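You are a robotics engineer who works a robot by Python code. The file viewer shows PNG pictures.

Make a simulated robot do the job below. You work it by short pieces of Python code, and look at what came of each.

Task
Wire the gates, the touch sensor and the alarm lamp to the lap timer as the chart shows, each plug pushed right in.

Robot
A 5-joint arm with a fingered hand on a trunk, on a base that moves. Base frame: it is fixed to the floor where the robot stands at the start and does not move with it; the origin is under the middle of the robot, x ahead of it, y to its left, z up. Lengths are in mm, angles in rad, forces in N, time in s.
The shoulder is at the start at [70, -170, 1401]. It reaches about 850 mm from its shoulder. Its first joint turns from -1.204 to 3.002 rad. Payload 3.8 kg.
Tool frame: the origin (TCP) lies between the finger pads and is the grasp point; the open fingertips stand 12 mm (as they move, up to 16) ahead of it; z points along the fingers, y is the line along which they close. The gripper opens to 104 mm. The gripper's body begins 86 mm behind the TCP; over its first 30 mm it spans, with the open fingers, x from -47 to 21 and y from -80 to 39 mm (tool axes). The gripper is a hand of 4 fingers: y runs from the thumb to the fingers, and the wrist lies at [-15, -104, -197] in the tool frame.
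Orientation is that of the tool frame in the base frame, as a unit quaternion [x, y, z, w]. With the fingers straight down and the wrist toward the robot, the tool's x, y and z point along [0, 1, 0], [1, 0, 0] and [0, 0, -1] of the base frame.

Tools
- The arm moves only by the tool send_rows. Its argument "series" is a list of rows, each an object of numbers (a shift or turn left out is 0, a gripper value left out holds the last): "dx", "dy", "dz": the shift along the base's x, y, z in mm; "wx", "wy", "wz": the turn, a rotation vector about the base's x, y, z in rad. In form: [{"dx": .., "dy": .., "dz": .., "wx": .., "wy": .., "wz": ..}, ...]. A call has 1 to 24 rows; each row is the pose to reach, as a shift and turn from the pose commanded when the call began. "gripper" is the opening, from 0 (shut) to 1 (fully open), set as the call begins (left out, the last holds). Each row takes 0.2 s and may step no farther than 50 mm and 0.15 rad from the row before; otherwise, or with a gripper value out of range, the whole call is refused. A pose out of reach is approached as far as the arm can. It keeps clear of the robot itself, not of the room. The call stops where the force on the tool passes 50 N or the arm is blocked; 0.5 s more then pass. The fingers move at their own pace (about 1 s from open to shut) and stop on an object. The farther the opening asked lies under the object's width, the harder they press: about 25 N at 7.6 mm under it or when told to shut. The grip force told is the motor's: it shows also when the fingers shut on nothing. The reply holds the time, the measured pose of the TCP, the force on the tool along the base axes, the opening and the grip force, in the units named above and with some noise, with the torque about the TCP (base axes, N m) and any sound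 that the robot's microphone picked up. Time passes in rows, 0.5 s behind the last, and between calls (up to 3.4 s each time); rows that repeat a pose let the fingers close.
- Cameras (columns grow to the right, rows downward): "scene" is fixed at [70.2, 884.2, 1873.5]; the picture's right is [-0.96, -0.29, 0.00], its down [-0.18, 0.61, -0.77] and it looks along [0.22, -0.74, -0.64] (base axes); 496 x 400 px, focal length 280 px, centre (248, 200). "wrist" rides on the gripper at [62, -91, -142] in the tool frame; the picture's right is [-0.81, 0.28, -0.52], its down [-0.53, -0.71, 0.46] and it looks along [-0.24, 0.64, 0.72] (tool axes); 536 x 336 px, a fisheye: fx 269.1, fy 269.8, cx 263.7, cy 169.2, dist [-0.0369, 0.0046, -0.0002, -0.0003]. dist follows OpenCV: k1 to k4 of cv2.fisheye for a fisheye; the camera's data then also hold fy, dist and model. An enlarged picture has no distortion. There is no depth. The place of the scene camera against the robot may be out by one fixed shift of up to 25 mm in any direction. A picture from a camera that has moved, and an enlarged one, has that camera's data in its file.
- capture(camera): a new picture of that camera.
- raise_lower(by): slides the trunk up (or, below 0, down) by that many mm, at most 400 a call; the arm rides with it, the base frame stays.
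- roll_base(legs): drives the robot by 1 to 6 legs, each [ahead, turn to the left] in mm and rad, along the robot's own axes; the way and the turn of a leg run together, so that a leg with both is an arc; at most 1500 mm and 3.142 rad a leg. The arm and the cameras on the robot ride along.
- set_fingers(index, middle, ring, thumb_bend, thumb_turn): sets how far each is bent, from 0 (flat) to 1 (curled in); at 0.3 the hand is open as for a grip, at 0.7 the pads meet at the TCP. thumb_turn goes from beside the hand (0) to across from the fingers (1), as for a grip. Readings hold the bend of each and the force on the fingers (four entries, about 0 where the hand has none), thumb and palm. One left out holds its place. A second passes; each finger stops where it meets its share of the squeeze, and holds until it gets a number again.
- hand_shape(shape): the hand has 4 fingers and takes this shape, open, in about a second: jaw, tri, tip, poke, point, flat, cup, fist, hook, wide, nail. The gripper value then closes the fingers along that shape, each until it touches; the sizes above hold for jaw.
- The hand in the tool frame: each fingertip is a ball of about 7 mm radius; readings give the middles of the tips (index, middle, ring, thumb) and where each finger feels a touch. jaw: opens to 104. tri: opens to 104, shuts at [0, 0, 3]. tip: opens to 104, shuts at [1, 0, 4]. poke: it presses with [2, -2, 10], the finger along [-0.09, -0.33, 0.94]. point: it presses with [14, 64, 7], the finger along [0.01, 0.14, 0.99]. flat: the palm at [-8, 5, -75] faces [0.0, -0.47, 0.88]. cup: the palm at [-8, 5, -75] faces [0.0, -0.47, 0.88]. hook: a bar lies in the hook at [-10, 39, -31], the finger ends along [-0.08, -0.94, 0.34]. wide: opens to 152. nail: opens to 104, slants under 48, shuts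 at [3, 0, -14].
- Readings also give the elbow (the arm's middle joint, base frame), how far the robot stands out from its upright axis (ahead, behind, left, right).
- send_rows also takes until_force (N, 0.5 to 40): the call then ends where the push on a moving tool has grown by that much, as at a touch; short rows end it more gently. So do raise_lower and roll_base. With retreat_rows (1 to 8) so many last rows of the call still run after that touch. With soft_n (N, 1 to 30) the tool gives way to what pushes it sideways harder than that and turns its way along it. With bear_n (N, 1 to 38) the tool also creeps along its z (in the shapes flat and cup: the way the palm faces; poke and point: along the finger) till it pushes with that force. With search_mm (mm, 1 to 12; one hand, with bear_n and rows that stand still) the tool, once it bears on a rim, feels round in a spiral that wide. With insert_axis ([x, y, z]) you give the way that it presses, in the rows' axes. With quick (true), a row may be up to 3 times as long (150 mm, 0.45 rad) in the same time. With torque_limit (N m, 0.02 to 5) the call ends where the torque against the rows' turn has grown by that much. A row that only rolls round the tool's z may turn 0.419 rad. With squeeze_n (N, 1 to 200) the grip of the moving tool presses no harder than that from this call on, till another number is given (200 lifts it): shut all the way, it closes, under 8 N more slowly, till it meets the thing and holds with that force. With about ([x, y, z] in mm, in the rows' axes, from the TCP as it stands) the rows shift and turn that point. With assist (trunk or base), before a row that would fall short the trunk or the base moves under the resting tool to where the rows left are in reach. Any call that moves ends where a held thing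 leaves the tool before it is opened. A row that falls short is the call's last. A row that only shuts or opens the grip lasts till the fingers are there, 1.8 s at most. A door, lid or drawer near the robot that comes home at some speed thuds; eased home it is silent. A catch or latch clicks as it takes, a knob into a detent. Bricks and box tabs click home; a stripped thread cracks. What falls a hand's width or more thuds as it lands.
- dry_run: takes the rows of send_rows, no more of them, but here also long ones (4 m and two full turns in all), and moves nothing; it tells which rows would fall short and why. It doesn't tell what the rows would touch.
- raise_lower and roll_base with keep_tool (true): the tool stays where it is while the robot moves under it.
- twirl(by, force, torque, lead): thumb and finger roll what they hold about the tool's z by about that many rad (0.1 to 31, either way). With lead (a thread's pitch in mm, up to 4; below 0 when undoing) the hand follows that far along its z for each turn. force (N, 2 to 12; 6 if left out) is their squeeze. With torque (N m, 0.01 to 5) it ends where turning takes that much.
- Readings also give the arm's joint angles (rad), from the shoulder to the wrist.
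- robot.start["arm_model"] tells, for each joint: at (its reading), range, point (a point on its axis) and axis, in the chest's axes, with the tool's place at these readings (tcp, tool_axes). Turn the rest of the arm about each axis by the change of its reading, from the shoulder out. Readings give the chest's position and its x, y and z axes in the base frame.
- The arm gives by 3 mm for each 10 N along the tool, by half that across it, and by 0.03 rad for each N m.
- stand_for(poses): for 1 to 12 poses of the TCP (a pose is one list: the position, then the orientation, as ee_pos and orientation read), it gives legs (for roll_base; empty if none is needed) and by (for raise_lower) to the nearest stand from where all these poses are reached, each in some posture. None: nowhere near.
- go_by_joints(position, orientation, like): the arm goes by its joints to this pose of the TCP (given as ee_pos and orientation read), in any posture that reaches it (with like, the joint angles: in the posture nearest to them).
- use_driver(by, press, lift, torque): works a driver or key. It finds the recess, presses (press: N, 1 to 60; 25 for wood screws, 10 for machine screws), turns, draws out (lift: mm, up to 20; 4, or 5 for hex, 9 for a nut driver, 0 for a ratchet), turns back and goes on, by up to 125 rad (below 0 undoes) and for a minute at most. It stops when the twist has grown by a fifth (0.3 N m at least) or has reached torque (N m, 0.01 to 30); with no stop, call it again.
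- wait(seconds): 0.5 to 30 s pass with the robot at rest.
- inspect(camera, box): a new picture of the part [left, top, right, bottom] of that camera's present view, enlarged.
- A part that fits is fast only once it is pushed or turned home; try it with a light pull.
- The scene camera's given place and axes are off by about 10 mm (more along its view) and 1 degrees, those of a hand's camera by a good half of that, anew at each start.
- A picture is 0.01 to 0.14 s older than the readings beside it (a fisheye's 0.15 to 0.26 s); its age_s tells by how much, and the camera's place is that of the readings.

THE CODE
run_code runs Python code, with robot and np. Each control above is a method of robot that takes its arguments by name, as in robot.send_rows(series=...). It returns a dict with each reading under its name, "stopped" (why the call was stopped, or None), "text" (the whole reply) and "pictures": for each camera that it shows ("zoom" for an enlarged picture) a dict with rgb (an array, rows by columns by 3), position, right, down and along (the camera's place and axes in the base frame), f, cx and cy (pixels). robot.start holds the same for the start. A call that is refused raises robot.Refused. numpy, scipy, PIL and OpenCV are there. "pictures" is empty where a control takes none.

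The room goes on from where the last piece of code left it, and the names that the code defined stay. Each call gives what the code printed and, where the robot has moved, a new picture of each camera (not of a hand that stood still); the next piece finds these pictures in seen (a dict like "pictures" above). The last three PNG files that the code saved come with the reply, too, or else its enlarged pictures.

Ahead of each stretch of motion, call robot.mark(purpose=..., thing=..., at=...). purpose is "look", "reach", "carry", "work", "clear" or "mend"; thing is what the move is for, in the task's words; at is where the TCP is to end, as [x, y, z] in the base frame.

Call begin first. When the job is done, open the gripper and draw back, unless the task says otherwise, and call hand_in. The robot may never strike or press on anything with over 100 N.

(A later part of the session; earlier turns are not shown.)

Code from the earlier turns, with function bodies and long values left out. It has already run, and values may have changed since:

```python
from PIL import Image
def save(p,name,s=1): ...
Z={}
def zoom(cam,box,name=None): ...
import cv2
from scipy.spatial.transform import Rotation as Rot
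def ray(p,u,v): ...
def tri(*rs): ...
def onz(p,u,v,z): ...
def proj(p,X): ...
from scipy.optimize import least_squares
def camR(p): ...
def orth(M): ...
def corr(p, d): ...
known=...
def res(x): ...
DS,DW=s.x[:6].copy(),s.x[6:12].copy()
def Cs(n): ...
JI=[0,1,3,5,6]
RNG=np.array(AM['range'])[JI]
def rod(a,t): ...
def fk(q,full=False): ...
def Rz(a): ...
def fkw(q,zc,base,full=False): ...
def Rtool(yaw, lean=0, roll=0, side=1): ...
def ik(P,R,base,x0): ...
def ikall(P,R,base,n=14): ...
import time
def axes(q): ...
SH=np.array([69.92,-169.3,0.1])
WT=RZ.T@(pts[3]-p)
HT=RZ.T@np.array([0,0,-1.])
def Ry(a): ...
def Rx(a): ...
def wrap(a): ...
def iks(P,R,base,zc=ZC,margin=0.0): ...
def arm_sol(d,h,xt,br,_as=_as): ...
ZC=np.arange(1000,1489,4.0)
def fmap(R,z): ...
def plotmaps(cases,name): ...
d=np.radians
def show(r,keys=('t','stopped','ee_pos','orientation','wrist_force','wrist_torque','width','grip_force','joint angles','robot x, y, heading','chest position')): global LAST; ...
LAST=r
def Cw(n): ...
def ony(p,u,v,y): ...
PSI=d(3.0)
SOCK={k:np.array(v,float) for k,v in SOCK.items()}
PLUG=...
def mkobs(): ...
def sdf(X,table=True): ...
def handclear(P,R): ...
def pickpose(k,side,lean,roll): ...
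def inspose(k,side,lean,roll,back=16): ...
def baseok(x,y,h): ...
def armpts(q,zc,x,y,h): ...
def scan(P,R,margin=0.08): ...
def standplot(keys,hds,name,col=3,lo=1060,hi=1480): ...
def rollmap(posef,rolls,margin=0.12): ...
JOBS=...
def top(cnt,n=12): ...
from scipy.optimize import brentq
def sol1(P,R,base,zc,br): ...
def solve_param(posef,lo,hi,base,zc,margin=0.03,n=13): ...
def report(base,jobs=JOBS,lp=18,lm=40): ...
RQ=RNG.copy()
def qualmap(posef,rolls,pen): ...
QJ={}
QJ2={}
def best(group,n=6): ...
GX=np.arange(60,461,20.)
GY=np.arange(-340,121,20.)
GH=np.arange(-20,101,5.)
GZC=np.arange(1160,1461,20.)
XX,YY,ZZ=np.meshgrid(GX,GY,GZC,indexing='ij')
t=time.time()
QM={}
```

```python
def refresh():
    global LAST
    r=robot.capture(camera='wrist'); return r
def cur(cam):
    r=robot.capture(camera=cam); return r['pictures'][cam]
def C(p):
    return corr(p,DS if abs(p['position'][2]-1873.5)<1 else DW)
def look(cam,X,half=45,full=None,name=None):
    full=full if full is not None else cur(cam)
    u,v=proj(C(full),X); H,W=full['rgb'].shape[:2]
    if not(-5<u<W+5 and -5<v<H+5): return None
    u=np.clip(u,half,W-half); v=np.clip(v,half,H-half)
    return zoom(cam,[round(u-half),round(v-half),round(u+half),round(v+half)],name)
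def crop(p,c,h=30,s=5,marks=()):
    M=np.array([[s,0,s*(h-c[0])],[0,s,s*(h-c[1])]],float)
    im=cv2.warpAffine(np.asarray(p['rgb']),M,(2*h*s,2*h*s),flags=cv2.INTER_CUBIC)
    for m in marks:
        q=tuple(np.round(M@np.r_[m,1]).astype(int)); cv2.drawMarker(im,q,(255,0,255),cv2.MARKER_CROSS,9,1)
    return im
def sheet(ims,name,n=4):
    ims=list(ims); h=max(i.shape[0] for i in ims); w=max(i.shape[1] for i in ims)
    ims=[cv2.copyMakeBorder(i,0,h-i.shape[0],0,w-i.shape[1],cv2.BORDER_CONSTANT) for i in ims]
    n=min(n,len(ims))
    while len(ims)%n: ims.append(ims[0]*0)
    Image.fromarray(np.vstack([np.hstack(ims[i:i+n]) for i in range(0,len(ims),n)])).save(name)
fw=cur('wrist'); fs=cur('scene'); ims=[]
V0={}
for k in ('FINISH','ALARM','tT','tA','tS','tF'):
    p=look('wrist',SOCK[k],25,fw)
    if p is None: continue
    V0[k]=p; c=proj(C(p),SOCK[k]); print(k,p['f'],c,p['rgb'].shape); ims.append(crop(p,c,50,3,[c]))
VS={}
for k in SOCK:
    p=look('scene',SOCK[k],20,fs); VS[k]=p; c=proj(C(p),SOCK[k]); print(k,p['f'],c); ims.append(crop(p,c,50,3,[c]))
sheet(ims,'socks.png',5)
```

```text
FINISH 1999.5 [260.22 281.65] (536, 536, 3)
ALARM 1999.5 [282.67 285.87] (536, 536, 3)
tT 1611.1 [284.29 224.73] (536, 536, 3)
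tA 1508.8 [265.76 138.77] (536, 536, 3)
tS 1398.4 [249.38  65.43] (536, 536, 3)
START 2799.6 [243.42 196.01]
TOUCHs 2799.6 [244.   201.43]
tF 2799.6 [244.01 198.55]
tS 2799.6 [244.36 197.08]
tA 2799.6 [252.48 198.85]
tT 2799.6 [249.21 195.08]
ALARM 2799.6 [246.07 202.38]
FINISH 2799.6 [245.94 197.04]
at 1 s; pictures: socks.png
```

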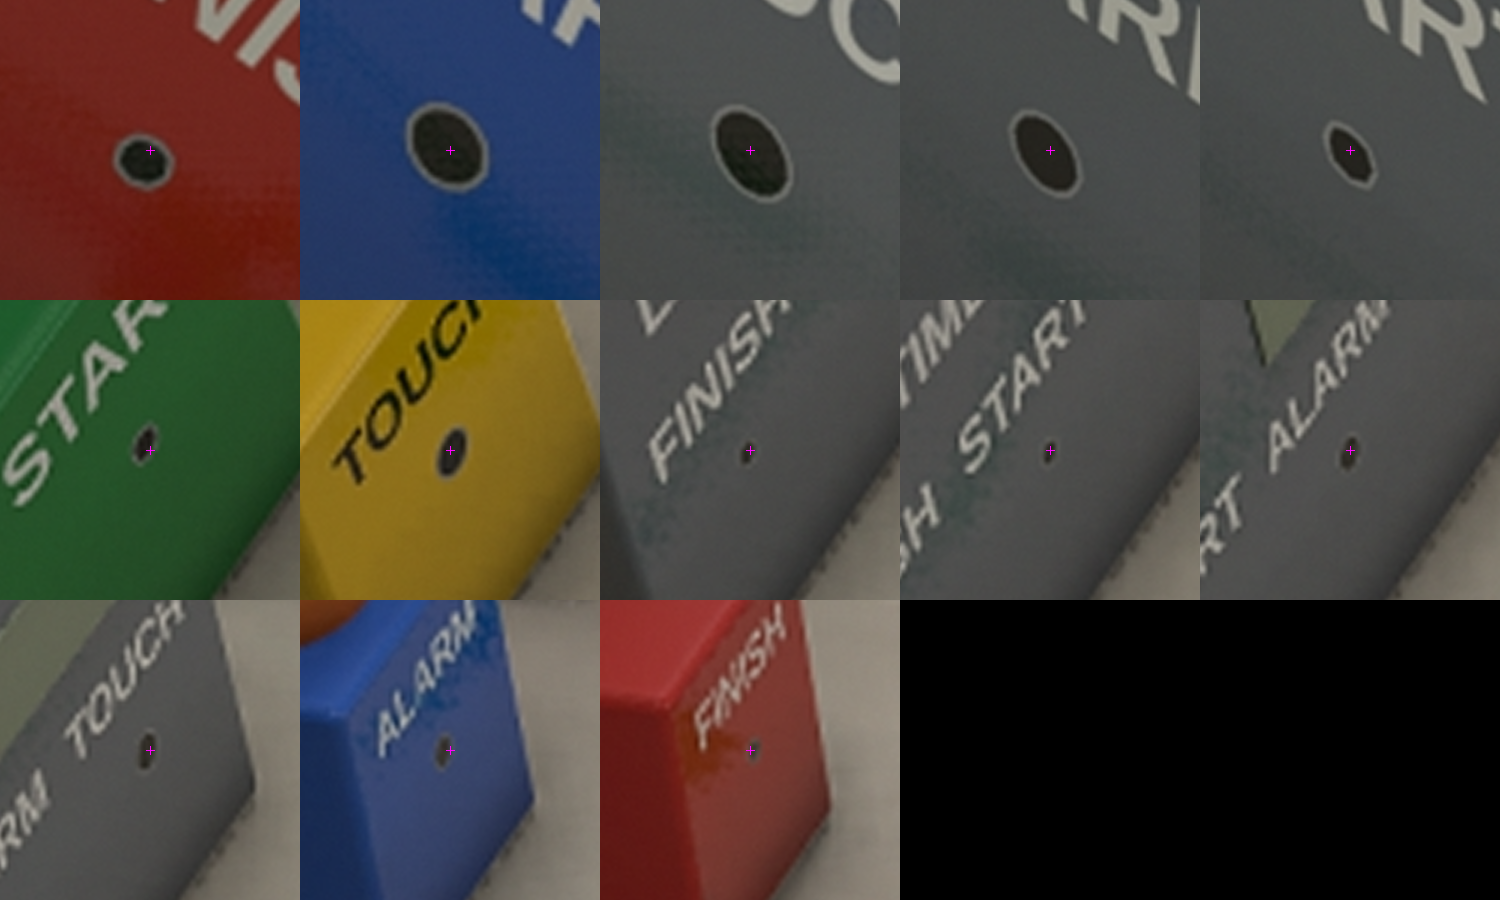

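```python
def hole(p,c,rad=40,rmm=None,X=None):
    im=np.asarray(p['rgb']).astype(float); V=cv2.GaussianBlur(im.max(-1),(0,0),0.8); H,W=V.shape
    x0,x1,y0,y1=int(max(c[0]-rad,0)),int(min(c[0]+rad,W)),int(max(c[1]-rad,0)),int(min(c[1]+rad,H))
    A=V[y0:y1,x0:x1]
    if A.size<100: return None
    bg=np.median(A); best=None
    yy,xx=np.mgrid[y0:y1,x0:x1]
    lo=np.percentile(A,0.3); th=lo+0.5*(bg-lo)
    n,lab,st,ce=cv2.connectedComponentsWithStats((A<th).astype('uint8'))
    for i in range(1,n):
        if st[i,4]<6: continue
        m=lab==i
        if m[0].any() or m[-1].any() or m[:,0].any() or m[:,-1].any(): continue
        pts=np.c_[xx[m],yy[m]].astype(float); cov=np.cov(pts.T)+np.eye(2)/12; fill=st[i,4]/(4*np.pi*np.sqrt(np.linalg.det(cov)))
        if fill<0.85: continue
        dist=np.linalg.norm(pts.mean(0)-c)
        if best is None or dist<best[0]: best=(dist,pts.mean(0),4*np.sqrt(np.linalg.eigvalsh(cov)))
    return None if best is None else (best[1]+0.5,best[2])
OBS=[] # (name, camera dict, pixel, view id)
def strip(p): return {k:v for k,v in p.items() if k!='rgb'}
for src,vid in ((V0,'w0'),(VS,'scene')):
    for k,p in src.items():
        c=proj(C(p),SOCK[k]); h=hole(p,c,40 if vid=='w0' else 14); print(k,c,h)
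        if h is not None: OBS.append((k,strip(p),h[0],vid))
for n,a in [('FINISH',0)]: pass
for k in ('FINISH','ALARM','tT','tA','tS','tF'):
    pass
robot.mark(purpose='reach',thing='green lead, left plug',at=[836,120,1029])
r=robot.roll_base(legs=[[120,0.393]]); show(r)
```

```text
FINISH [260.22 281.65] (array([258.39, 286.04]), array([13.47, 16.06]))
ALARM [282.67 285.87] (array([282.17, 285.29]), array([20.4 , 27.04]))
tT [284.29 224.73] (array([285.07, 226.51]), array([17.89, 30.25]))
tA [265.76 138.77] (array([264.72, 140.4 ]), array([14.88, 27.16]))
tS [249.38  65.43] (array([249.88,  67.73]), array([ 9.23, 18.75]))
START [243.42 196.01] (array([242.13, 194.39]), array([ 5.06, 10.04]))
TOUCHs [244.   201.43] (array([245.18, 202.75]), array([ 8.39, 16.78]))
tF [244.01 198.55] (array([243.5, 200. ]), array([3.34, 6.7 ]))
tS [244.36 197.08] (array([244.5, 198. ]), array([3.34, 6.7 ]))
tA [252.48 198.85] (array([252.58, 200.39]), array([ 4.71, 10.55]))
tT [249.21 195.08] (array([248.48, 196.13]), array([ 5.03, 11.38]))
ALARM [246.07 202.38] (array([244.31, 203.42]), array([5.02, 9.92]))
FINISH [245.94 197.04] (array([247.83, 197.21]), array([4.11, 7.11]))
{'t': 2.6, 'stopped': None, 'ee_pos': [696.4, -186.1, 1028.2], 'orientation': [0.555, 0.832, 0.001, 0.001], 'wrist_force': [-0.2, -0.4, 0.0], 'wrist_torque': [0.01, -0.04, -0.01], 'width': 104.0, 'grip_force': 0.0, 'joint angles': [-0.925, 2.002, 0.0, 1.866, 0.0, -0.295, 2.002], 'robot x, y, heading': [117.0, 21.4, 0.394], 'chest position': [115.6, 19.9, 1400.8]}
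at 3 s; pictures: scene, wrist
```

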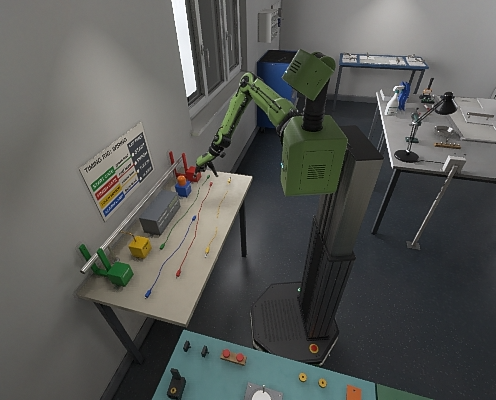

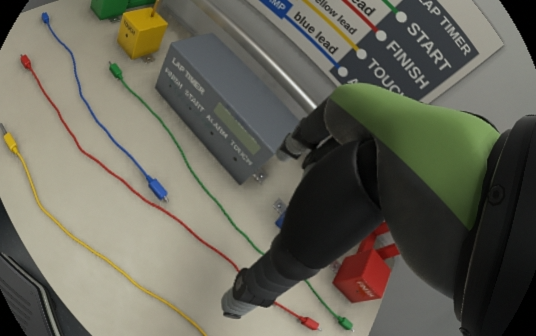

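```python
def obs_socks(vid,keys=None,rad=40,half=25,name='socks.png',add=True):
    fw=cur('wrist'); ims=[]; got={}
    for k in (keys or SOCK):
        Cc=C(fw); v=SOCK[k]-Cc['position']; v/=np.linalg.norm(v)
        if v@Cc['along']<0.42 or v@Rz(PSI)[:,0]<0.15: continue
        hf=int(max(half,269*9/np.linalg.norm(SOCK[k]-Cc['position'])*1.5))
        p=look('wrist',SOCK[k],hf,fw)
        if p is None: continue
        c=proj(C(p),SOCK[k]); dist=(SOCK[k]-Cc['position'])@Cc['along']; rr=max(rad,p['f']*9/dist)
        h=hole(p,c,rr); 
        im=crop(p,c,int(rr*1.25),2,[c]+([] if h is None else [h[0]-0.5])); im=cv2.resize(im,(240,240)); cv2.putText(im,k,(2,14),0,0.5,(255,255,255)); ims.append(im)
        if h is not None:
            got[k]=(k,strip(p),h[0],vid); print(k,'res px',h[0]-c,'mm',(h[0]-c)*dist/p['f'],'size',h[1]*dist/p['f'])
    if ims: sheet(ims,name,6)
    if add: OBS.extend(got.values())
    return got
g=obs_socks('w1')
fw=cur('wrist'); PV1={}; ims=[]
for k in ('gL','bL','rL','yL','bR','gR','rR'):
    X=np.r_[PLUG[k][0],812]; p=look('wrist',X,22,fw)
    if p is None: continue
    PV1[k]=p; ims.append(crop(p,[268,268],268,1,[proj(C(p),X)]))
sheet(ims,'plugs.png',4)
a=zoom('scene',[185,140,245,190],'s_hand3')
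```

```text
START res px [ 5.83 -1.09] mm [ 2.14 -0.4 ] size [1.92 6.08]
TOUCHs res px [-0.76  0.46] mm [-0.21  0.13] size [4.06 9.81]
tF res px [3.02 5.21] mm [0.63 1.09] size [2.37 4.74]
tS res px [3.59 8.72] mm [0.75 1.82] size [2.4 4.5]
tA res px [ 2.44 10.06] mm [0.51 2.11] size [3.78 6.44]
tT res px [ 6.16 11.31] mm [1.29 2.37] size [4.46 7.26]
FINISH res px [ 6.38 26.08] mm [1.42 5.81] size [2.52 5.34]
at 3 s; pictures: socks.png
```

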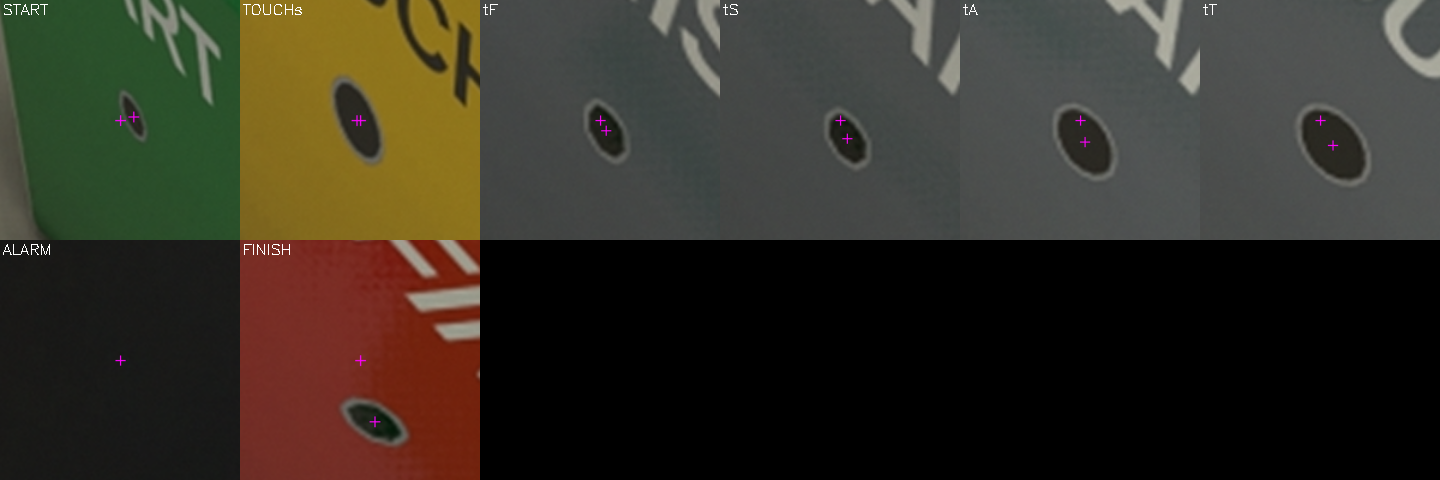

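View /workdir/runs/start0/plugs.png

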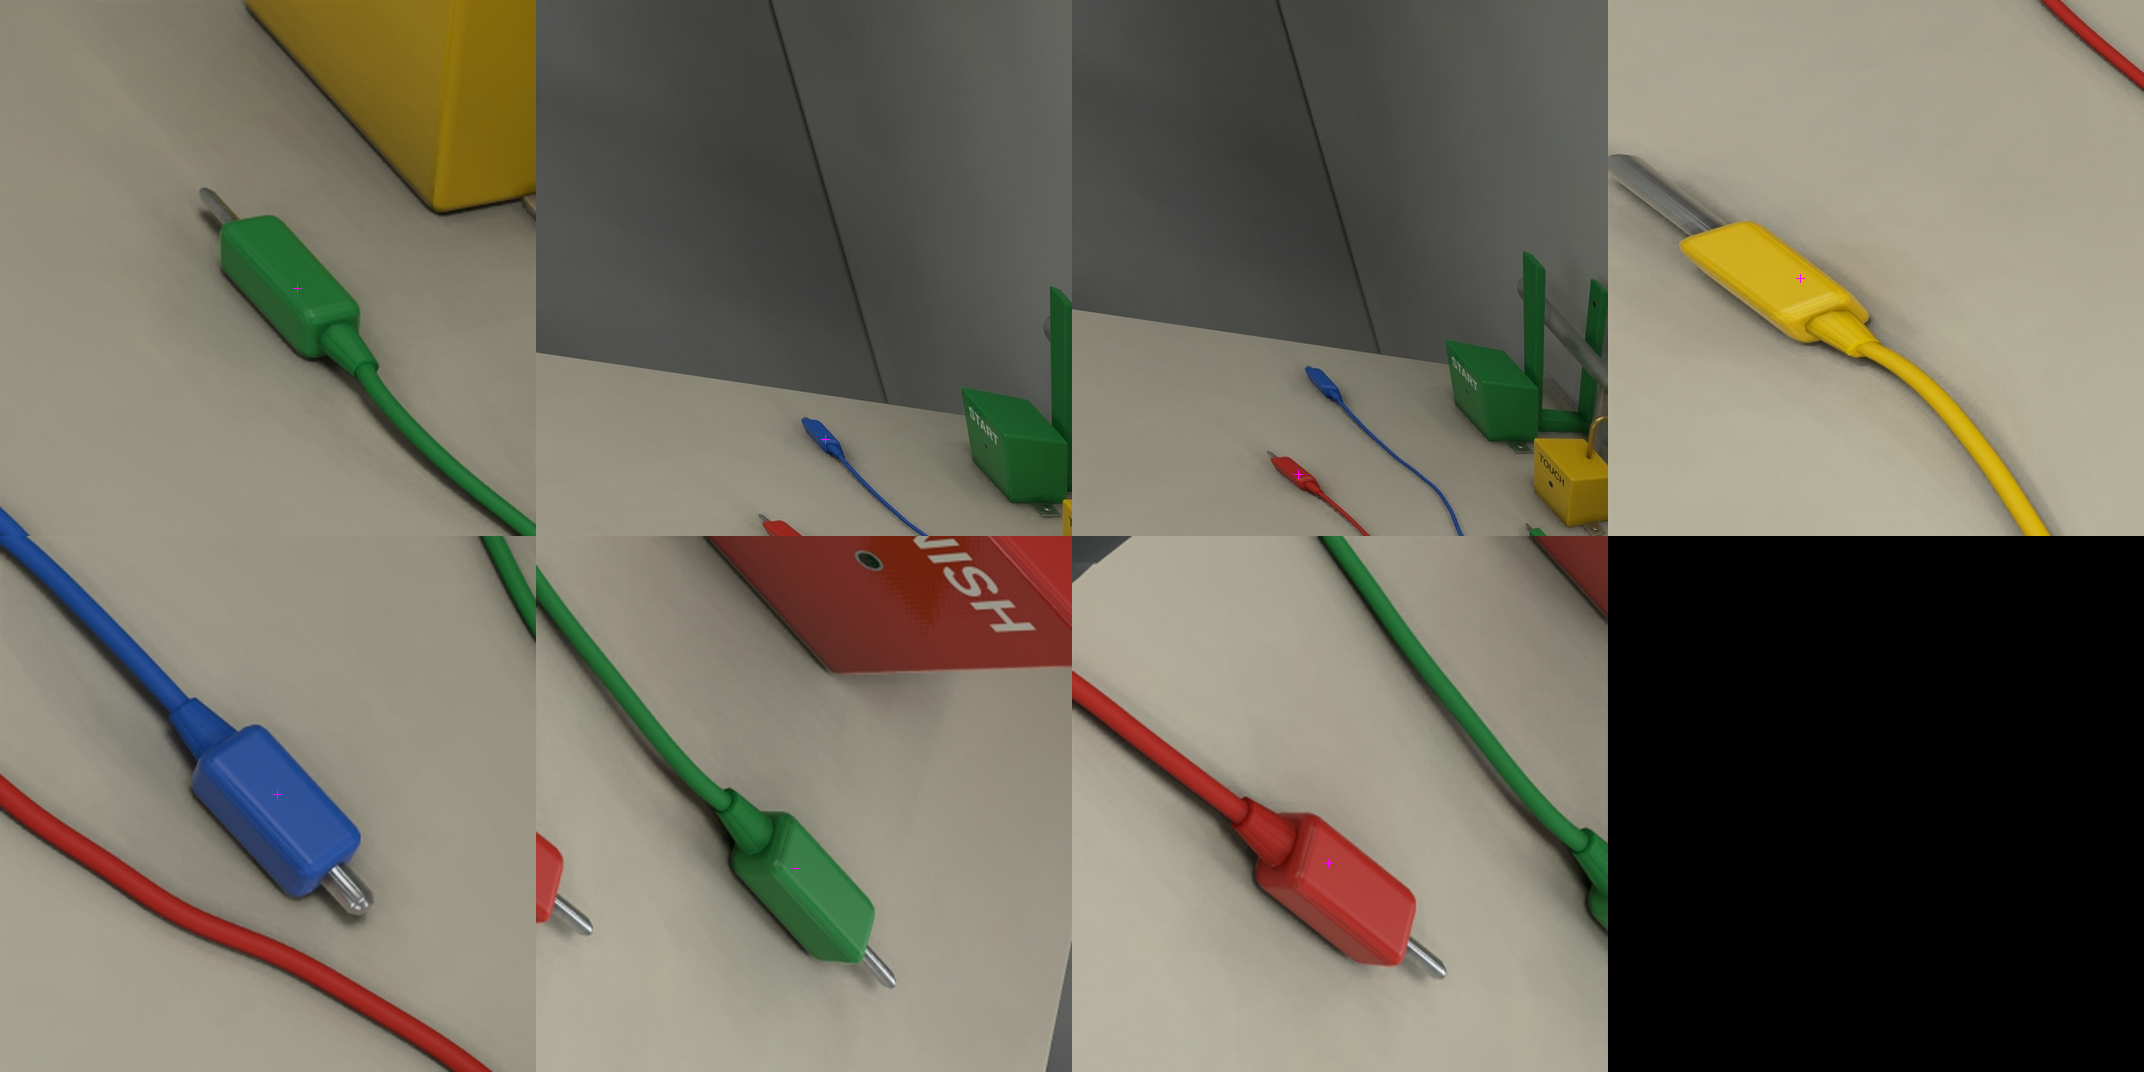

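```python
H3=dict(LAST)
Image.fromarray(Z['s_hand3']['rgb']).save('h3.png')
r=robot.roll_base(legs=[[122,0.391]]); show(r)
g=obs_socks('w2')
a=zoom('scene',[135,165,205,225],'s_hand4'); H4=dict(LAST)
Image.fromarray(Z['s_hand4']['rgb']).save('h4.png')
def pose(r=None):
    r=r or LAST; return np.array(r['ee_pos'],float),Rot.from_quat(r['orientation']).as_matrix()
def tipsw(r):
    P,R=pose(r); return [P+R@np.array(t) for t in r['fingertips']]
for H,n in ((H3,'s_hand3'),(H4,'s_hand4')):
    print([proj(Cs(n),X) for X in tipsw(H)])
```

```text
{'t': 4.8, 'stopped': None, 'ee_pos': [835.3, 106.3, 1027.7], 'orientation': [0.391, 0.92, 0.0, 0.001], 'wrist_force': [-1.1, 0.1, 0.4], 'wrist_torque': [0.02, 0.0, -0.02], 'width': 104.0, 'grip_force': 0.0, 'joint angles': [-0.927, 2.002, 0.0, 1.866, 0.0, -0.295, 2.002], 'robot x, y, heading': [221.1, 89.6, 0.767], 'chest position': [219.5, 88.8, 1401.6]}
START res px [24.68  1.61] mm [4.78 0.31] size [1.15 4.26]
TOUCHs res px [13.79 -1.45] mm [ 2.33 -0.24] size [2.75 7.73]
tF res px [17.39 -7.78] mm [ 2.62 -1.17] size [1.36 4.49]
tS res px [16.06 -7.62] mm [ 2.34 -1.11] size [1.25 4.82]
[array([ 82.61, 301.46]), array([167.95, 225.69]), array([172.67, 201.39]), array([262.96, 289.79])]
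[array([ 39.23, 305.28]), array([109.66, 216.6 ]), array([107.39, 192.9 ]), array([210.85, 253.33])]
at 5 s; pictures: scene, wrist, h3.png, socks.png, h4.png
```

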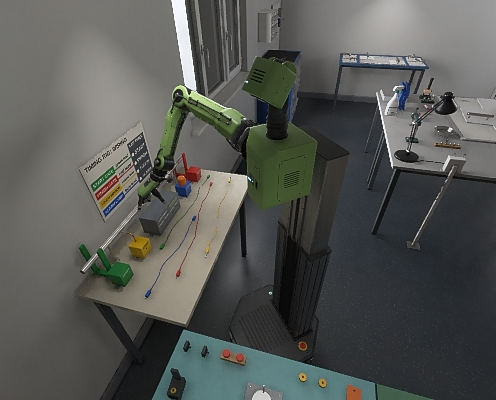

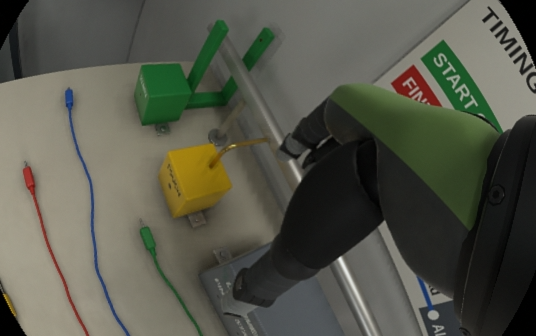

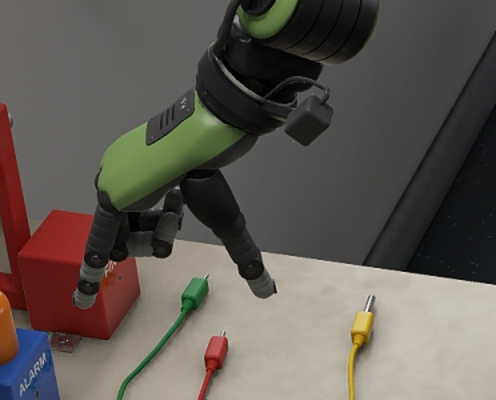

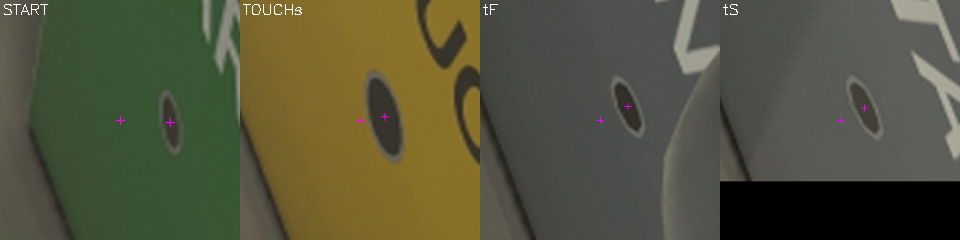

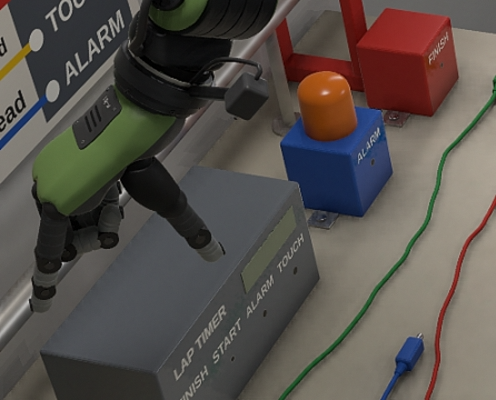

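```python
KNOWN=[(P,strip(Z[c]),np.array([u,v],float),sg) for (P,c,u,v),sg in zip(known,(2.5,2.5,6,6,6))]
KNOWN+=[(tipsw(H3)[0],strip(Z['s_hand3']),np.array([84,298.]),2.5),(tipsw(H3)[3],strip(Z['s_hand3']),np.array([263,287.]),2.5),(tipsw(H4)[0],strip(Z['s_hand4']),np.array([40,303.]),2.5),(tipsw(H4)[3],strip(Z['s_hand4']),np.array([212,251.]),2.5)]
def isscene(p): return abs(p['position'][2]-1873.5)<1
STAND={'w0':'A','w1':'B','w2':'C'}
EXTRA={}
def BA(verbose=True):
    global DS,DW,VERR,SERR
    keys=list(SOCK)+list(EXTRA); vids=sorted({o[3] for o in OBS if o[3]!='scene'}); sts=sorted({STAND[v] for v in vids})
    nk=len(keys); nv=len(vids); cs=STAND[max(vids,key=lambda v:int(v[1:]))]
    ALL={**SOCK,**EXTRA}
    def unpack(x):
        return x[:6],x[6:12],dict(zip(keys,x[12:12+3*nk].reshape(-1,3))),dict(zip(vids,x[12+3*nk:12+3*nk+6*nv].reshape(-1,6))),dict(zip(sts,x[12+3*nk+6*nv:].reshape(-1,3)))
    def res(x):
        ds,dw,X,ve,se=unpack(x); r=[]
        for k,p,uv,vid in OBS:
            if vid=='scene': r+=list((proj(corr(p,ds),X[k])-uv)/(p['f']*0.0003))
            else:
                e=se[STAND[vid]]; c0=np.array([800,0,0.]); Y=Rz(e[2])@(X[k]-c0)+c0+np.array([e[0],e[1],0])
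                r+=list((proj(corr(p,dw+ve[vid]),Y)-uv)/(p['f']*0.0006))
        for P,p,uv,sg in KNOWN: r+=list((proj(corr(p,ds if isscene(p) else dw),P)-uv)/sg)
        r+=list(ds[:3]/0.018)+list(ds[3:]/18)+list(dw[:3]/0.008)+list(dw[3:]/4)
        for v in vids: r+=list(ve[v][:3]/0.0015)+list(ve[v][3:]/0.4)
        for s_ in sts: r+=list(se[s_]/(np.array([1.5,1.5,0.002]) if s_!=cs else np.array([.01,.01,1e-5])))
        zs=np.array([X[k][2] for k in SOCK]); r+=list((zs-zs.mean())/0.3)
        r+=list((X['tF']-2*X['tS']+X['tA'])/0.1)+list((X['tS']-2*X['tA']+X['tT'])/0.1)
        return np.array(r)
    x0=np.r_[DS,DW,np.array([ALL[k] for k in keys]).ravel(),np.zeros(6*nv+3*len(sts))]
    s=least_squares(res,x0,x_scale='jac',loss='soft_l1',f_scale=2)
    DS,DW,X,VERR,SERR=unpack(s.x); cov=np.linalg.inv(s.jac.T@s.jac); sd=np.sqrt(np.diag(cov))
    for k in SOCK: SOCK[k]=X[k].copy()
    for k in EXTRA: EXTRA[k]=X[k].copy()
    if verbose:
        print('cost',round(s.cost,1),'n',len(s.fun),'max',abs(s.fun).max().round(1),'DS',np.degrees(DS[:3]),DS[3:],'DW',np.degrees(DW[:3]),DW[3:],'sd',np.degrees(sd[6:9]),sd[9:12])
        for i,k in enumerate(keys): print(k,X[k],sd[12+3*i:15+3*i])
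        print({k:(v*[1,1,1000]).round(1).tolist() for k,v in SERR.items()})
        v=X['tF']-X['tT']; print('timer yaw',np.degrees(np.arctan2(-v[0],v[1])),np.linalg.norm(v)/3)
    return s
s=BA(); print(s.fun[:2*len(OBS)+2*len(KNOWN)])
```

```text
cost 16.2 n 119 max 2.1 DS [-0.16 -1.82  0.31] [-17.51   5.64  -4.32] DW [-0.48 -0.23  0.35] [2.93 2.29 8.29] sd [0.16 0.17 0.12] [0.83 0.78 1.57]
START [842.92 367.6  841.9 ] [1.49 1.41 1.79]
TOUCHs [850.72 207.46 841.8 ] [1.41 0.98 1.76]
tF [858.29  51.42 841.69] [1.47 0.83 1.74]
tS [860.97  -4.63 841.68] [1.52 0.84 1.74]
tA [863.64 -60.68 841.67] [1.6  0.88 1.73]
tT [ 866.3  -116.73  841.67] [1.7  0.95 1.74]
ALARM [ 873.56 -272.48  841.76] [2.06 1.22 1.77]
FINISH [ 881.08 -432.53  841.87] [2.43 1.67 1.78]
{'A': [0.8, 1.0, 0.2], 'B': [-3.0, -1.8, -1.1], 'C': [0.0, 0.0, -0.0]}
timer yaw 2.729850537551852 56.11089475853665
[ 0.71  0.23 -0.08  0.09  0.21 -0.02 -0.06  0.09 -0.28 -0.42 -0.23  0.21 -0.08 -0.22 -0.09 -0.23 -0.09  0.1   0.15 -0.23  0.01 -0.34 -0.1  -0.12  0.05  0.48
 -0.15  0.26  0.12  0.37  0.2   0.18 -0.01 -0.19  0.01 -0.18 -0.13 -0.19 -0.39 -0.18  0.03  0.11 -0.21 -0.32 -0.04 -0.15  0.02  0.4  -0.25 -0.53 -0.06 -1.05
  0.92 -0.12  0.16  0.36  0.21 -0.84  0.03  1.1   0.28  0.56  1.14  0.77  0.57  0.64]
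at 5 s; pictures: none, as the robot has not moved
```

```python
from scipy.spatial import ConvexHull
from scipy.ndimage import map_coordinates
DIM={'g':dict(la=15,lb=8,lc=7,rr=2.5,lr=12,r1=4.5,r2=3,rp=1.75,lp=14),
     'r':dict(la=15,lb=8,lc=7,rr=2.5,lr=12,r1=4.5,r2=3,rp=1.75,lp=14),
     'b':dict(la=15,lb=8,lc=7,rr=2.5,lr=12,r1=4.5,r2=3,rp=2.75,lp=12),
     'y':dict(la=15,lb=8,lc=7,rr=2.5,lr=12,r1=4.5,r2=3,rp=3.17,lp=28)}
_n=160; _i=np.arange(_n)+0.5; _ph=np.arccos(1-2*_i/_n); _th=np.pi*(1+5**.5)*_i
SPH=np.c_[np.cos(_th)*np.sin(_ph),np.sin(_th)*np.sin(_ph),np.cos(_ph)]
_a=np.linspace(0,2*np.pi,32,endpoint=False); CIR=np.c_[0*_a,np.cos(_a),np.sin(_a)]
SG=np.array([[i,j,k] for i in(-1,1) for j in(-1,1) for k in(-1,1)],float)
def parts(D):
    h=np.array([D['la'],D['lb'],D['lc']])-D['rr']
    body=(SG[:,None,:]*h+SPH[None]*D['rr']).reshape(-1,3)
    rel=np.vstack([CIR*D['r1']+[-D['la'],0,0],CIR*D['r2']+[-D['la']-D['lr'],0,0]])
    ch=min(1.5,D['rp']*0.6)
    pin=np.vstack([CIR*D['rp']+[D['la'],0,0],CIR*D['rp']+[D['la']+D['lp']-ch*1.2,0,0],CIR*(D['rp']-ch)+[D['la']+D['lp'],0,0]])
    return [body,rel,pin]
def projn(p,X):
    X=X-p['position']; z=X@p['along']; return np.c_[p['cx']+p['f']*(X@p['right'])/z,p['cy']+p['f']*(X@p['down'])/z]-0.5
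def hulls(p,P,R,D):
    o=[]
    for pt in parts(D):
        uv=projn(p,P+pt@R.T); o.append(uv[ConvexHull(uv).vertices])
    return o
def sdpoly(H,q):
    e=np.roll(H,-1,0)-H; n=np.c_[e[:,1],-e[:,0]]; n/=np.linalg.norm(n,axis=1)[:,None]+1e-12
    return ((q[:,None,:]-H[None])*n[None]).sum(-1).max(1)
def colness(rgb,c):
    im=cv2.GaussianBlur(np.asarray(rgb).astype(np.float32),(0,0),0.7); R_,G,B=im[...,0],im[...,1],im[...,2]; s=im.sum(-1)+40
    return {'g':(G-R_)/s/0.25,'r':(R_-G)/s/0.35,'b':(B-R_)/s/0.35,'y':((R_+G)/2-B)/s/0.36-0.15}[c]
def samples(H,step):
    e=np.roll(H,-1,0)-H; L=np.linalg.norm(e,axis=1); cs=np.r_[0,np.cumsum(L)]; s=np.arange(0,cs[-1],step); i=np.clip(np.searchsorted(cs,s,'right')-1,0,len(H)-1)
    q=H[i]+e[i]*((s-cs[i])/(L[i]+1e-9))[:,None]; n=np.c_[e[i,1],-e[i,0]]/(L[i,None]+1e-9); return q,n
def edges(p,P,R,D,c,rng_mm,usepin=True,mask=None):
    Cp=C(p); Hs=hulls(Cp,P,R,D); ppm=p['f']/((P-Cp['position'])@Cp['along']); W=max(3,rng_mm*ppm); t=np.arange(-W-3,W+3.01,0.5)
    if '_c'+c not in p: p['_c'+c]=colness(p['rgb'],c); p['_g']=cv2.GaussianBlur(np.asarray(p['rgb']).astype(np.float32),(0,0),0.8)
    col=p['_c'+c]; out=[]; Hh,Ww=col.shape
    for j,H in enumerate(Hs):
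        if j==2 and not usepin: continue
        q,n=samples(H,max(1.5,ppm*0.8)); keep=(q[:,0]>4)&(q[:,0]<Ww-5)&(q[:,1]>4)&(q[:,1]<Hh-5)
        for k in range(3):
            if k!=j: keep&=sdpoly(Hs[k],q)>0.7*ppm
        if mask is not None: keep&=mask(q)
        for qq,nn in zip(q[keep],n[keep]):
            S=qq+t[:,None]*nn; pr=map_coordinates(col,[S[:,1],S[:,0]],order=1,mode='nearest')
            rgbs=np.stack([map_coordinates(p['_g'][...,ch],[S[:,1],S[:,0]],order=1,mode='nearest') for ch in range(3)],-1)
            gm=np.linalg.norm(np.gradient(rgbs,axis=0),axis=1)
            if j<2:
                g=-np.gradient(pr); g[:6]=0;g[-6:]=0; i=g.argmax()
                if g[i]<=0 or pr[max(i-6,0)]-pr[min(i+6,len(t)-1)]<0.35 or pr[min(i+8,len(t)-1)]>0.35: continue
                if p.get('dark') and rgbs[min(i+8,len(t)-1)].max()<p['dark']: continue
                w=slice(max(i-3,0),i+4); gg=np.maximum(g[w],0)**2; tt=(t[w]*gg).sum()/gg.sum()
            else:
                g=gm*np.exp(-(t/(W+1))**2); g[:6]=0;g[-6:]=0; i=g.argmax()
                if gm[i]<3: continue
                w=slice(max(i-2,0),i+3); tt=(t[w]*gm[w]**2).sum()/(gm[w]**2).sum()
            out.append((j,*(qq+tt*nn)))
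    return np.array(out).reshape(-1,3),ppm
def fitplug(views,c,posef,x0,prior,dims=(),sched=(4,2,1,0.7),usepin=True,name='fit.png',masks=None):
    # posef(x,view)->(P,R) of the plug in the base frame
    D=dict(DIM[c]); x=np.r_[x0,[D[k] for k in dims]].astype(float); nx=len(x0); xi=x.copy(); pr=np.r_[prior,[2.]*len(dims)]
    def DD(x): return {**D,**dict(zip(dims,x[nx:]))}
    Cs_=[C(p) for p in views]
    for rg in sched:
        E=[edges(p,*posef(x[:nx],p),DD(x),c,rg,usepin and rg<=1.5 and not isscene(p),None if masks is None else masks[i]) for i,p in enumerate(views)]
        def res(x):
            r=[(x-xi)/pr]
            for p,Cp,(e,ppm) in zip(views,Cs_,E):
                Hs=hulls(Cp,*posef(x[:nx],p),DD(x))
                for j in range(3):
                    m=e[:,0]==j
                    if m.any(): r.append(sdpoly(Hs[j],e[m,1:])/ppm/(0.8 if isscene(p) else 0.4))
            return np.concatenate(r)
        s=least_squares(res,x,loss='cauchy',f_scale=max(0.7,rg/1.5),x_scale=pr,diff_step=None,max_nfev=25); x=s.x
    ims=[]
    for p,Cp,(e,ppm) in zip(views,Cs_,E):
        P,R=posef(x[:nx],p); Hs=hulls(Cp,P,R,DD(x)); cen=projn(Cp,(P+R[:,0]*3)[None])[0]; sc=500/(75*ppm)
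        M=np.array([[sc,0,250-sc*cen[0]],[0,sc,250-sc*cen[1]]]); im=cv2.warpAffine(np.asarray(p['rgb']),M,(500,500),flags=cv2.INTER_CUBIC)
        for H in Hs: cv2.polylines(im,[np.round((H*sc+M[:,2])*16).astype(np.int32)],True,(255,255,255),1,cv2.LINE_AA,4)
        for q in e: cv2.circle(im,tuple(np.round(q[1:]*sc+M[:,2]).astype(int)),1,(255,0,255),-1)
        ims.append(im)
    sheet(ims,name,3)
    sd=np.sqrt(np.diag(np.linalg.pinv(s.jac.T@s.jac)))
    print('fit',x,'sd',sd,'rms',np.sqrt(np.mean(s.fun**2)).round(2),len(s.fun))
    return x[:nx],DD(x)
def ontable(x,p=None): return np.array(x[:3]),Rz(d(x[3]))
X=np.r_[PLUG['gL'][0],809]
pw=look('wrist',X,30); ps=look('scene',X,20)
x,D=fitplug([PV1['gL'],pw,ps],'g',ontable,[807,153,809,95],[8,8,5,10],dims=('la','lb','lc','rr','lr','r1','r2','lp','rp'),sched=(6,4,2,1,0.7))
print(D)
```

```text
fit [807.96 155.68 803.19  92.61  14.26   6.84   4.89  -0.    26.64   4.51  -0.    14.32   1.69] sd [     0.06      0.15      0.16      0.16      1.27      1.32      0.98      0.68 271763.59      0.28  45970.43      1.32      0.07] rms 1.03 433
{'la': np.float64(14.263427718541022), 'lb': np.float64(6.841195026299078), 'lc': np.float64(4.894125242013971), 'rr': np.float64(-1.7995027487514448e-05), 'lr': np.float64(26.637712772501626), 'r1': np.float64(4.505950227937742), 'r2': np.float64(-3.0067481845897175e-05), 'rp': np.float64(1.6866578724130439), 'lp': np.float64(14.318381391306009)}
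at 5 s; pictures: fit.png
```

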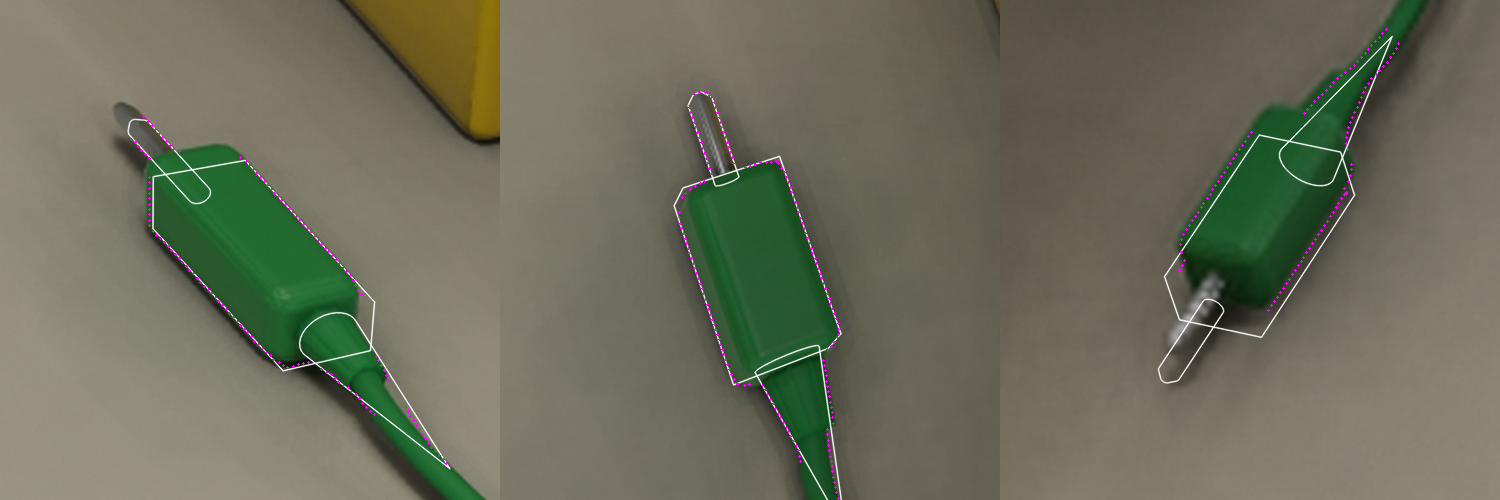

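```python
def C(p):
    if isscene(p): return corr(p,DS)
    vid=p.get('vid'); q=corr(p,DW+(VERR[vid] if vid in VERR else 0))
    if vid in STAND and STAND[vid] in SERR:
        e=SERR[STAND[vid]]; c0=np.array([800,0,0.]); Ri=Rz(-e[2])
        q['position']=Ri@(q['position']-c0-np.array([e[0],e[1],0]))+c0
        for k in('right','down','along'): q[k]=Ri@q[k]
    return q
for p in PV1.values(): p['vid']='w1'
pw['vid']='w2'
def fitplug(views,c,posef,x0,prior,dims=(),sched=(4,2,1,0.7),usepin=True,name='fit.png',masks=None,dp=0.7,field=75):
    D=dict(DIM[c]); x=np.r_[x0,[D[k] for k in dims]].astype(float); nx=len(x0); xi=x.copy(); pr=np.r_[prior,[dp]*len(dims)]
    def DD(x): return {**D,**dict(zip(dims,x[nx:]))}
    Cs_=[C(p) for p in views]
    for rg in sched:
        E=[edges(p,*posef(x[:nx],p),DD(x),c,rg,usepin and rg<=1.5 and not isscene(p),None if masks is None else masks[i]) for i,p in enumerate(views)]
        def res(x):
            r=[np.zeros(0)]
            for p,Cp,(e,ppm) in zip(views,Cs_,E):
                Hs=hulls(Cp,*posef(x[:nx],p),DD(x))
                for j in range(3):
                    m=e[:,0]==j
                    if m.any(): r.append(sdpoly(Hs[j],e[m,1:])/ppm/(1.6 if isscene(p) else 0.6))
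            return np.concatenate(r)
        for it in range(4):
            r=res(x); J=np.array([(res(x+np.eye(len(x))[i]*0.02)-r)/0.02 for i in range(len(x))]).T
            w=1/(1+(r/max(0.45,rg/1.5))**2); H=J.T@(J*w[:,None])+np.diag(1/pr**2)
            x=x-np.linalg.solve(H,J.T@(w*r)+(x-xi)/pr**2)
    ims=[]
    for p,Cp,(e,ppm) in zip(views,Cs_,E):
        P,R=posef(x[:nx],p); Hs=hulls(Cp,P,R,DD(x)); cen=projn(Cp,(P+R[:,0]*3)[None])[0]; sc=500/(field*ppm)
        M=np.array([[sc,0,250-sc*cen[0]],[0,sc,250-sc*cen[1]]]); im=cv2.warpAffine(np.asarray(p['rgb']),M,(500,500),flags=cv2.INTER_CUBIC)
        for H_ in Hs: cv2.polylines(im,[np.round((H_*sc+M[:,2])*16).astype(np.int32)],True,(255,255,255),1,cv2.LINE_AA,4)
        for q in e: cv2.circle(im,tuple(np.round(q[1:]*sc+M[:,2]).astype(int)),1,(255,0,255),-1)
        ims.append(im)
    sheet(ims,name,3)
    print('fit',x,'sd',np.sqrt(np.diag(np.linalg.inv(H))),'med',np.median(abs(r)).round(2),len(r))
    return x[:nx],DD(x)
for c in DIM: DIM[c].update(la=14,lb=7,lc=7,rr=2,lr=10,r1=4.3,r2=2.8)
x,D=fitplug([PV1['gL'],pw,ps],'g',ontable,[806.5,155,808,92.6],[8,8,5,10],dims=('la','lb','lc','rr','r1','r2','lp','rp'),sched=(4,2,1,0.7))
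```

```text
fit [806.33 153.82 808.66  92.81  14.67   6.79   6.81   2.76   4.32   2.89  14.14   1.68] sd [0.07 0.12 0.15 0.16 0.15 0.1  0.21 0.36 0.22 0.16 0.29 0.09] med 0.11 404
at 5 s; pictures: fit.png
```

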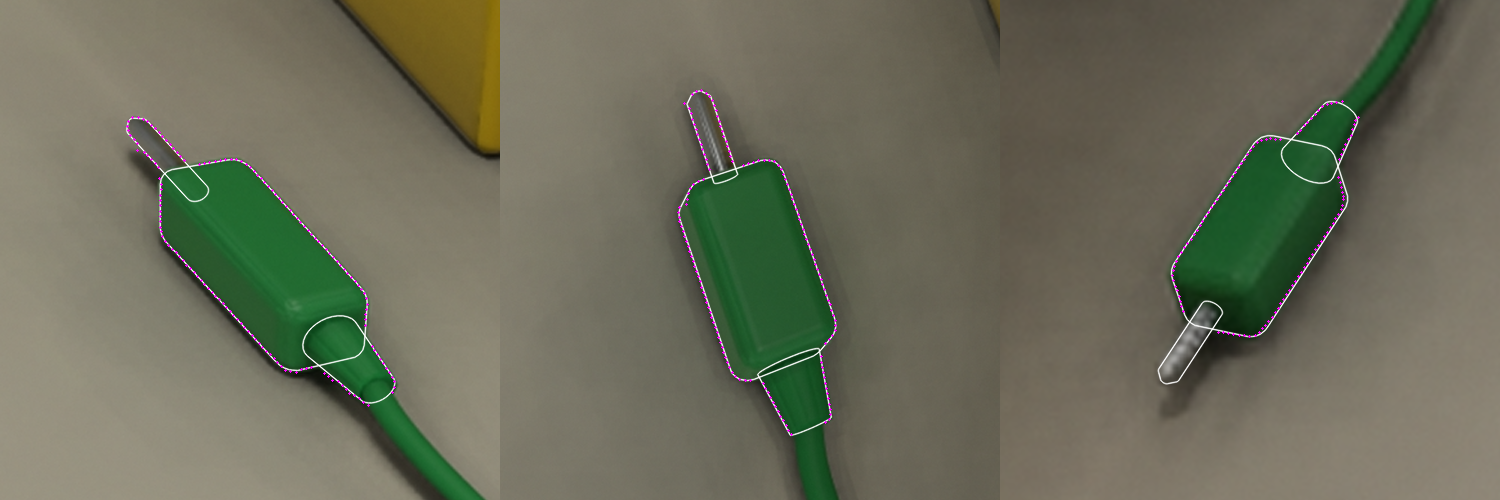

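```python
for c in DIM: DIM[c].update(la=14.8,lb=6.85,lc=6.85,rr=2.7,lr=10,r1=4.3,r2=2.9)
DIM['g'].update(lp=14.1,rp=1.72); DIM['r'].update(lp=14.1,rp=1.72)
ZT=801.5; PSI=d(2.8); OB=mkobs(); PLUG['gL']=([806.3,153.8],92.8)
def stand(r=None):
    r=r or LAST; c=r['chest position']; ax=np.array(r['chest axes']); return (c[0],c[1],float(np.arctan2(ax[0][1],ax[0][0]))),c[2]
def qnow(r=None): return np.array((r or LAST)['joint angles'])[JI]
def qsolve(P,qref,base,zc,Rd=None,wR=1.,q0=None):
    q=np.array(qref if q0 is None else q0,float)
    for it in range(40):
        p,R=fkw(q,zc,base); A=axes(q)@Rz(base[2]).T; pts=fkw(q,zc,base,True)[2]
        Jp=np.array([np.cross(A[i],p-pts[i]) for i in range(5)]).T
        rows_=[Jp];e=[P-p]
        if Rd is None: rows_.append(np.eye(5)*3); e.append((qref-q)*3)
        else:
            W=np.eye(3)*wR if np.isscalar(wR) else wR
            rows_.append(W@A.T*10); e.append(W@Rot.from_matrix(Rd@R.T).as_rotvec()*10); rows_.append(np.eye(5)*0.01); e.append(np.zeros(5))
        dq=np.linalg.lstsq(np.vstack(rows_),np.concatenate(e),rcond=None)[0]; dq*=min(1,0.25/(abs(dq).max()+1e-9)); q=np.clip(q+dq,RNG[:,0]+0.02,RNG[:,1]-0.02)
        if abs(dq).max()<1e-5: break
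    return q
def freeW(a,w=0.03): return np.eye(3)-(1-w)*np.outer(a,a)
def clear(q,zc,base):
    P,R,pts=fkw(q,zc,base,True); arm=min(sdf(pts[2]*t+pts[3]*(1-t))-50 for t in (0.3,0.65,1)); return min(handclear(P,R),arm)
from scipy.interpolate import PchipInterpolator
def transit(q0,q1,via=(),n=80,base=None,zc=None,qs=None):
    if base is None: base,zc=stand()
    pts=np.array([fkw(q0,zc,base)[0],*via,fkw(q1,zc,base)[0]],float); s=np.r_[0,np.cumsum(np.linalg.norm(np.diff(pts,axis=0),axis=1)**0.7)]; s/=s[-1]
    f=PchipInterpolator(s,pts); ts=np.linspace(0,1,n); out=[]; q=q0
    for t in ts:
        u=t if qs is None else np.clip((t-qs[0])/(qs[1]-qs[0]),0,1); u=0.5*u+0.5*u*u*(3-2*u)
        Ra=fkw(q0,zc,base)[1];Rb=fkw(q1,zc,base)[1]
        q=qsolve(f(t),q0+(q1-q0)*u,base,zc,q0=q); out.append(q)
    return out
def toposes(qs,smm=40,srad=0.12,base=None,zc=None,ease=True):
    if base is None: base,zc=stand()
    PR=[fkw(q,zc,base) for q in qs]
    c=np.r_[0,np.cumsum([max(np.linalg.norm(b[0]-a[0])/smm,Rot.from_matrix(b[1]@a[1].T).magnitude()/srad,abs(qb-qa).max()/0.2) for a,b,qa,qb in zip(PR[:-1],PR[1:],qs[:-1],qs[1:])])]+np.arange(len(qs))*1e-9
    n=int(np.ceil(c[-1]))+(1 if ease else 0); w=np.ones(n)
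    if ease and n>2: w[0]=w[-1]=0.5
    tt=np.cumsum(w)/w.sum()*c[-1]; Q=np.array(qs)
    return [fkw(np.array([np.interp(t,c,Q[:,i]) for i in range(5)]),zc,base) for t in tt]
def mkrows(poses,ref=None):
    P0_,R0_=ref or pose(); rows=[]
    for P,R in poses:
        w=Rot.from_matrix(R@R0_.T).as_rotvec(); v=P-P0_
        rows.append(dict(dx=round(float(v[0]),2),dy=round(float(v[1]),2),dz=round(float(v[2]),2),wx=round(float(w[0]),4),wy=round(float(w[1]),4),wz=round(float(w[2]),4)))
    return rows
def pathinfo(qs,base=None,zc=None):
    if base is None: base,zc=stand()
    Q=np.array(qs); print('clear',[int(clear(q,zc,base)) for q in qs[::max(1,len(qs)//12)]+[qs[-1]]],'margin',np.minimum(Q-RNG[:,0],RNG[:,1]-Q).min(0),'maxstep',abs(np.diff(Q,axis=0)).max().round(3))
base,zc=stand(); print(base,zc); print(fkw(qnow(),zc,base)[0],pose()[0],np.degrees(Rot.from_matrix(fkw(qnow(),zc,base)[1]@pose()[1].T).as_rotvec()))
GZ=6.
for l in (10,14,18,22,26):
    for z in (zc-20,zc,zc+20):
        print(l,round(z),'pick',[(round(t,1),q.round(2).tolist(),int(handclear(*pickpose('gL',1,l,t)))) for t,q in solve_param(lambda r:pickpose('gL',1,l,r),-20,20,base,z)],'ins',[(round(t,1),q.round(2).tolist()) for t,q in solve_param(lambda r:inspose('START',1,l,r,15),-20,70,base,z)])
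```

```text
(219.5, 88.8, 0.766729893884703) 1401.6
[ 834.23  106.83 1028.42] [ 835.3  106.3 1027.7] [-0.04  0.18 -0.01]
10 1382 pick [(-2.3, [-0.08, 0.41, 1.51, -0.83, 0.94], 13)] ins [(38.3, [0.61, 0.09, 0.84, -1.34, 2.35])]
10 1402 pick [(-1.5, [-0.06, 0.39, 1.43, -0.78, 0.92], 13)] ins [(38.5, [0.64, 0.09, 0.73, -1.24, 2.35])]
10 1422 pick [(-0.7, [-0.03, 0.37, 1.33, -0.72, 0.9], 12)] ins [(38.8, [0.68, 0.09, 0.57, -1.13, 2.35])]
14 1382 pick [(-4.8, [-0.12, 0.43, 1.51, -0.72, 0.99], 16)] ins [(41.2, [0.55, 0.09, 0.94, -1.3, 2.4])]
14 1402 pick [(-4.0, [-0.1, 0.4, 1.42, -0.66, 0.97], 15)] ins [(41.4, [0.57, 0.09, 0.84, -1.21, 2.4])]
14 1422 pick [(-3.4, [-0.07, 0.38, 1.33, -0.6, 0.95], 15)] ins [(41.7, [0.6, 0.08, 0.71, -1.11, 2.4])]
18 1382 pick [(-6.9, [-0.16, 0.44, 1.5, -0.6, 1.04], 14)] ins [(44.4, [0.49, 0.09, 1.02, -1.25, 2.46])]
18 1402 pick [(-6.3, [-0.13, 0.42, 1.41, -0.55, 1.02], 15)] ins [(44.7, [0.5, 0.09, 0.92, -1.16, 2.46])]
18 1422 pick [(-5.8, [-0.1, 0.39, 1.31, -0.49, 1.0], 15)] ins [(44.9, [0.53, 0.08, 0.8, -1.07, 2.46])]
22 1382 pick [(-8.8, [-0.18, 0.45, 1.47, -0.49, 1.09], 13)] ins [(48.0, [0.43, 0.09, 1.08, -1.18, 2.53])]
22 1402 pick [(-8.4, [-0.15, 0.42, 1.38, -0.43, 1.07], 13)] ins [(48.2, [0.45, 0.08, 0.99, -1.1, 2.53])]
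22 1422 pick [(-8.1, [-0.12, 0.4, 1.29, -0.36, 1.04], 13)] ins [(48.5, [0.47, 0.08, 0.87, -1.01, 2.53])]
26 1382 pick [(-10.6, [-0.2, 0.46, 1.44, -0.37, 1.14], 11)] ins [(52.0, [0.38, 0.08, 1.13, -1.11, 2.6])]
26 1402 pick [(-10.4, [-0.17, 0.43, 1.35, -0.31, 1.11], 11)] ins [(52.2, [0.4, 0.08, 1.03, -1.02, 2.6])]
26 1422 pick [(-10.2, [-0.14, 0.4, 1.25, -0.24, 1.08], 11)] ins [(52.4, [0.42, 0.08, 0.92, -0.93, 2.6])]
at 5 s; pictures: none, as the robot has not moved
```

```python
def qfor(P,Rd,free=None,qref=None):
    base,zc=stand(); return qsolve(P,qnow() if qref is None else qref,base,zc,Rd=Rd,wR=1. if free is None else freeW(free,0.01))
def graspq(k,side,lean,up=0.,along=0.,h=8.5,qref=None):
    base,zc=stand(); xy,yaw=PLUG[k]; a=Rz(d(yaw))[:,0]
    def pf(r):
        R=Rtool(d(yaw),d(lean),d(r),side); return np.array([xy[0],xy[1],ZT+h+up])+a*along-R[:,2]*GZ,R
    s=solve_param(pf,-25,25,base,zc); s.sort(key=lambda t:abs(t[0])); return s[0][1],s[0][0]
def run(poses,**kw):
    rows=mkrows(poses); r=robot.send_rows(series=rows,**kw); show(r)
    P,R=pose(r); print('err',P-poses[-1][0],np.degrees(Rot.from_matrix(R@poses[-1][1].T).as_rotvec()))
    return r
def dry(poses):
    r=robot.dry_run(series=mkrows(poses)); print(len(poses),'rows:',r['text'][:400])
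q1,ro=graspq('gL',1,14,up=45,along=-1); print(q1,ro)
P1=fkw(q1,zc,base)[0]
qs=transit(qnow(),q1,via=[P1+[-6,0,70]]); pathinfo(qs); ps=toposes(qs); dry(ps)
```

```text
[-0.15  0.46  1.61 -0.78  1.02] -5.789892382213301
clear [111, 102, 96, 85, 80, 80, 80, 80, 82, 86, 90, 94, 97, 96, 97] margin [0.02 0.02 0.65 1.65 1.  ] maxstep 0.033
14 rows: every row is in reach
fingertips at the last pose, as now bent (base frame): [[916.0, 230.0, 1022.0], [893.0, 195.0, 1089.0], [898.0, 201.0, 1105.0], [934.0, 131.0, 1084.0]]
at 5 s; pictures: scene, wrist
```

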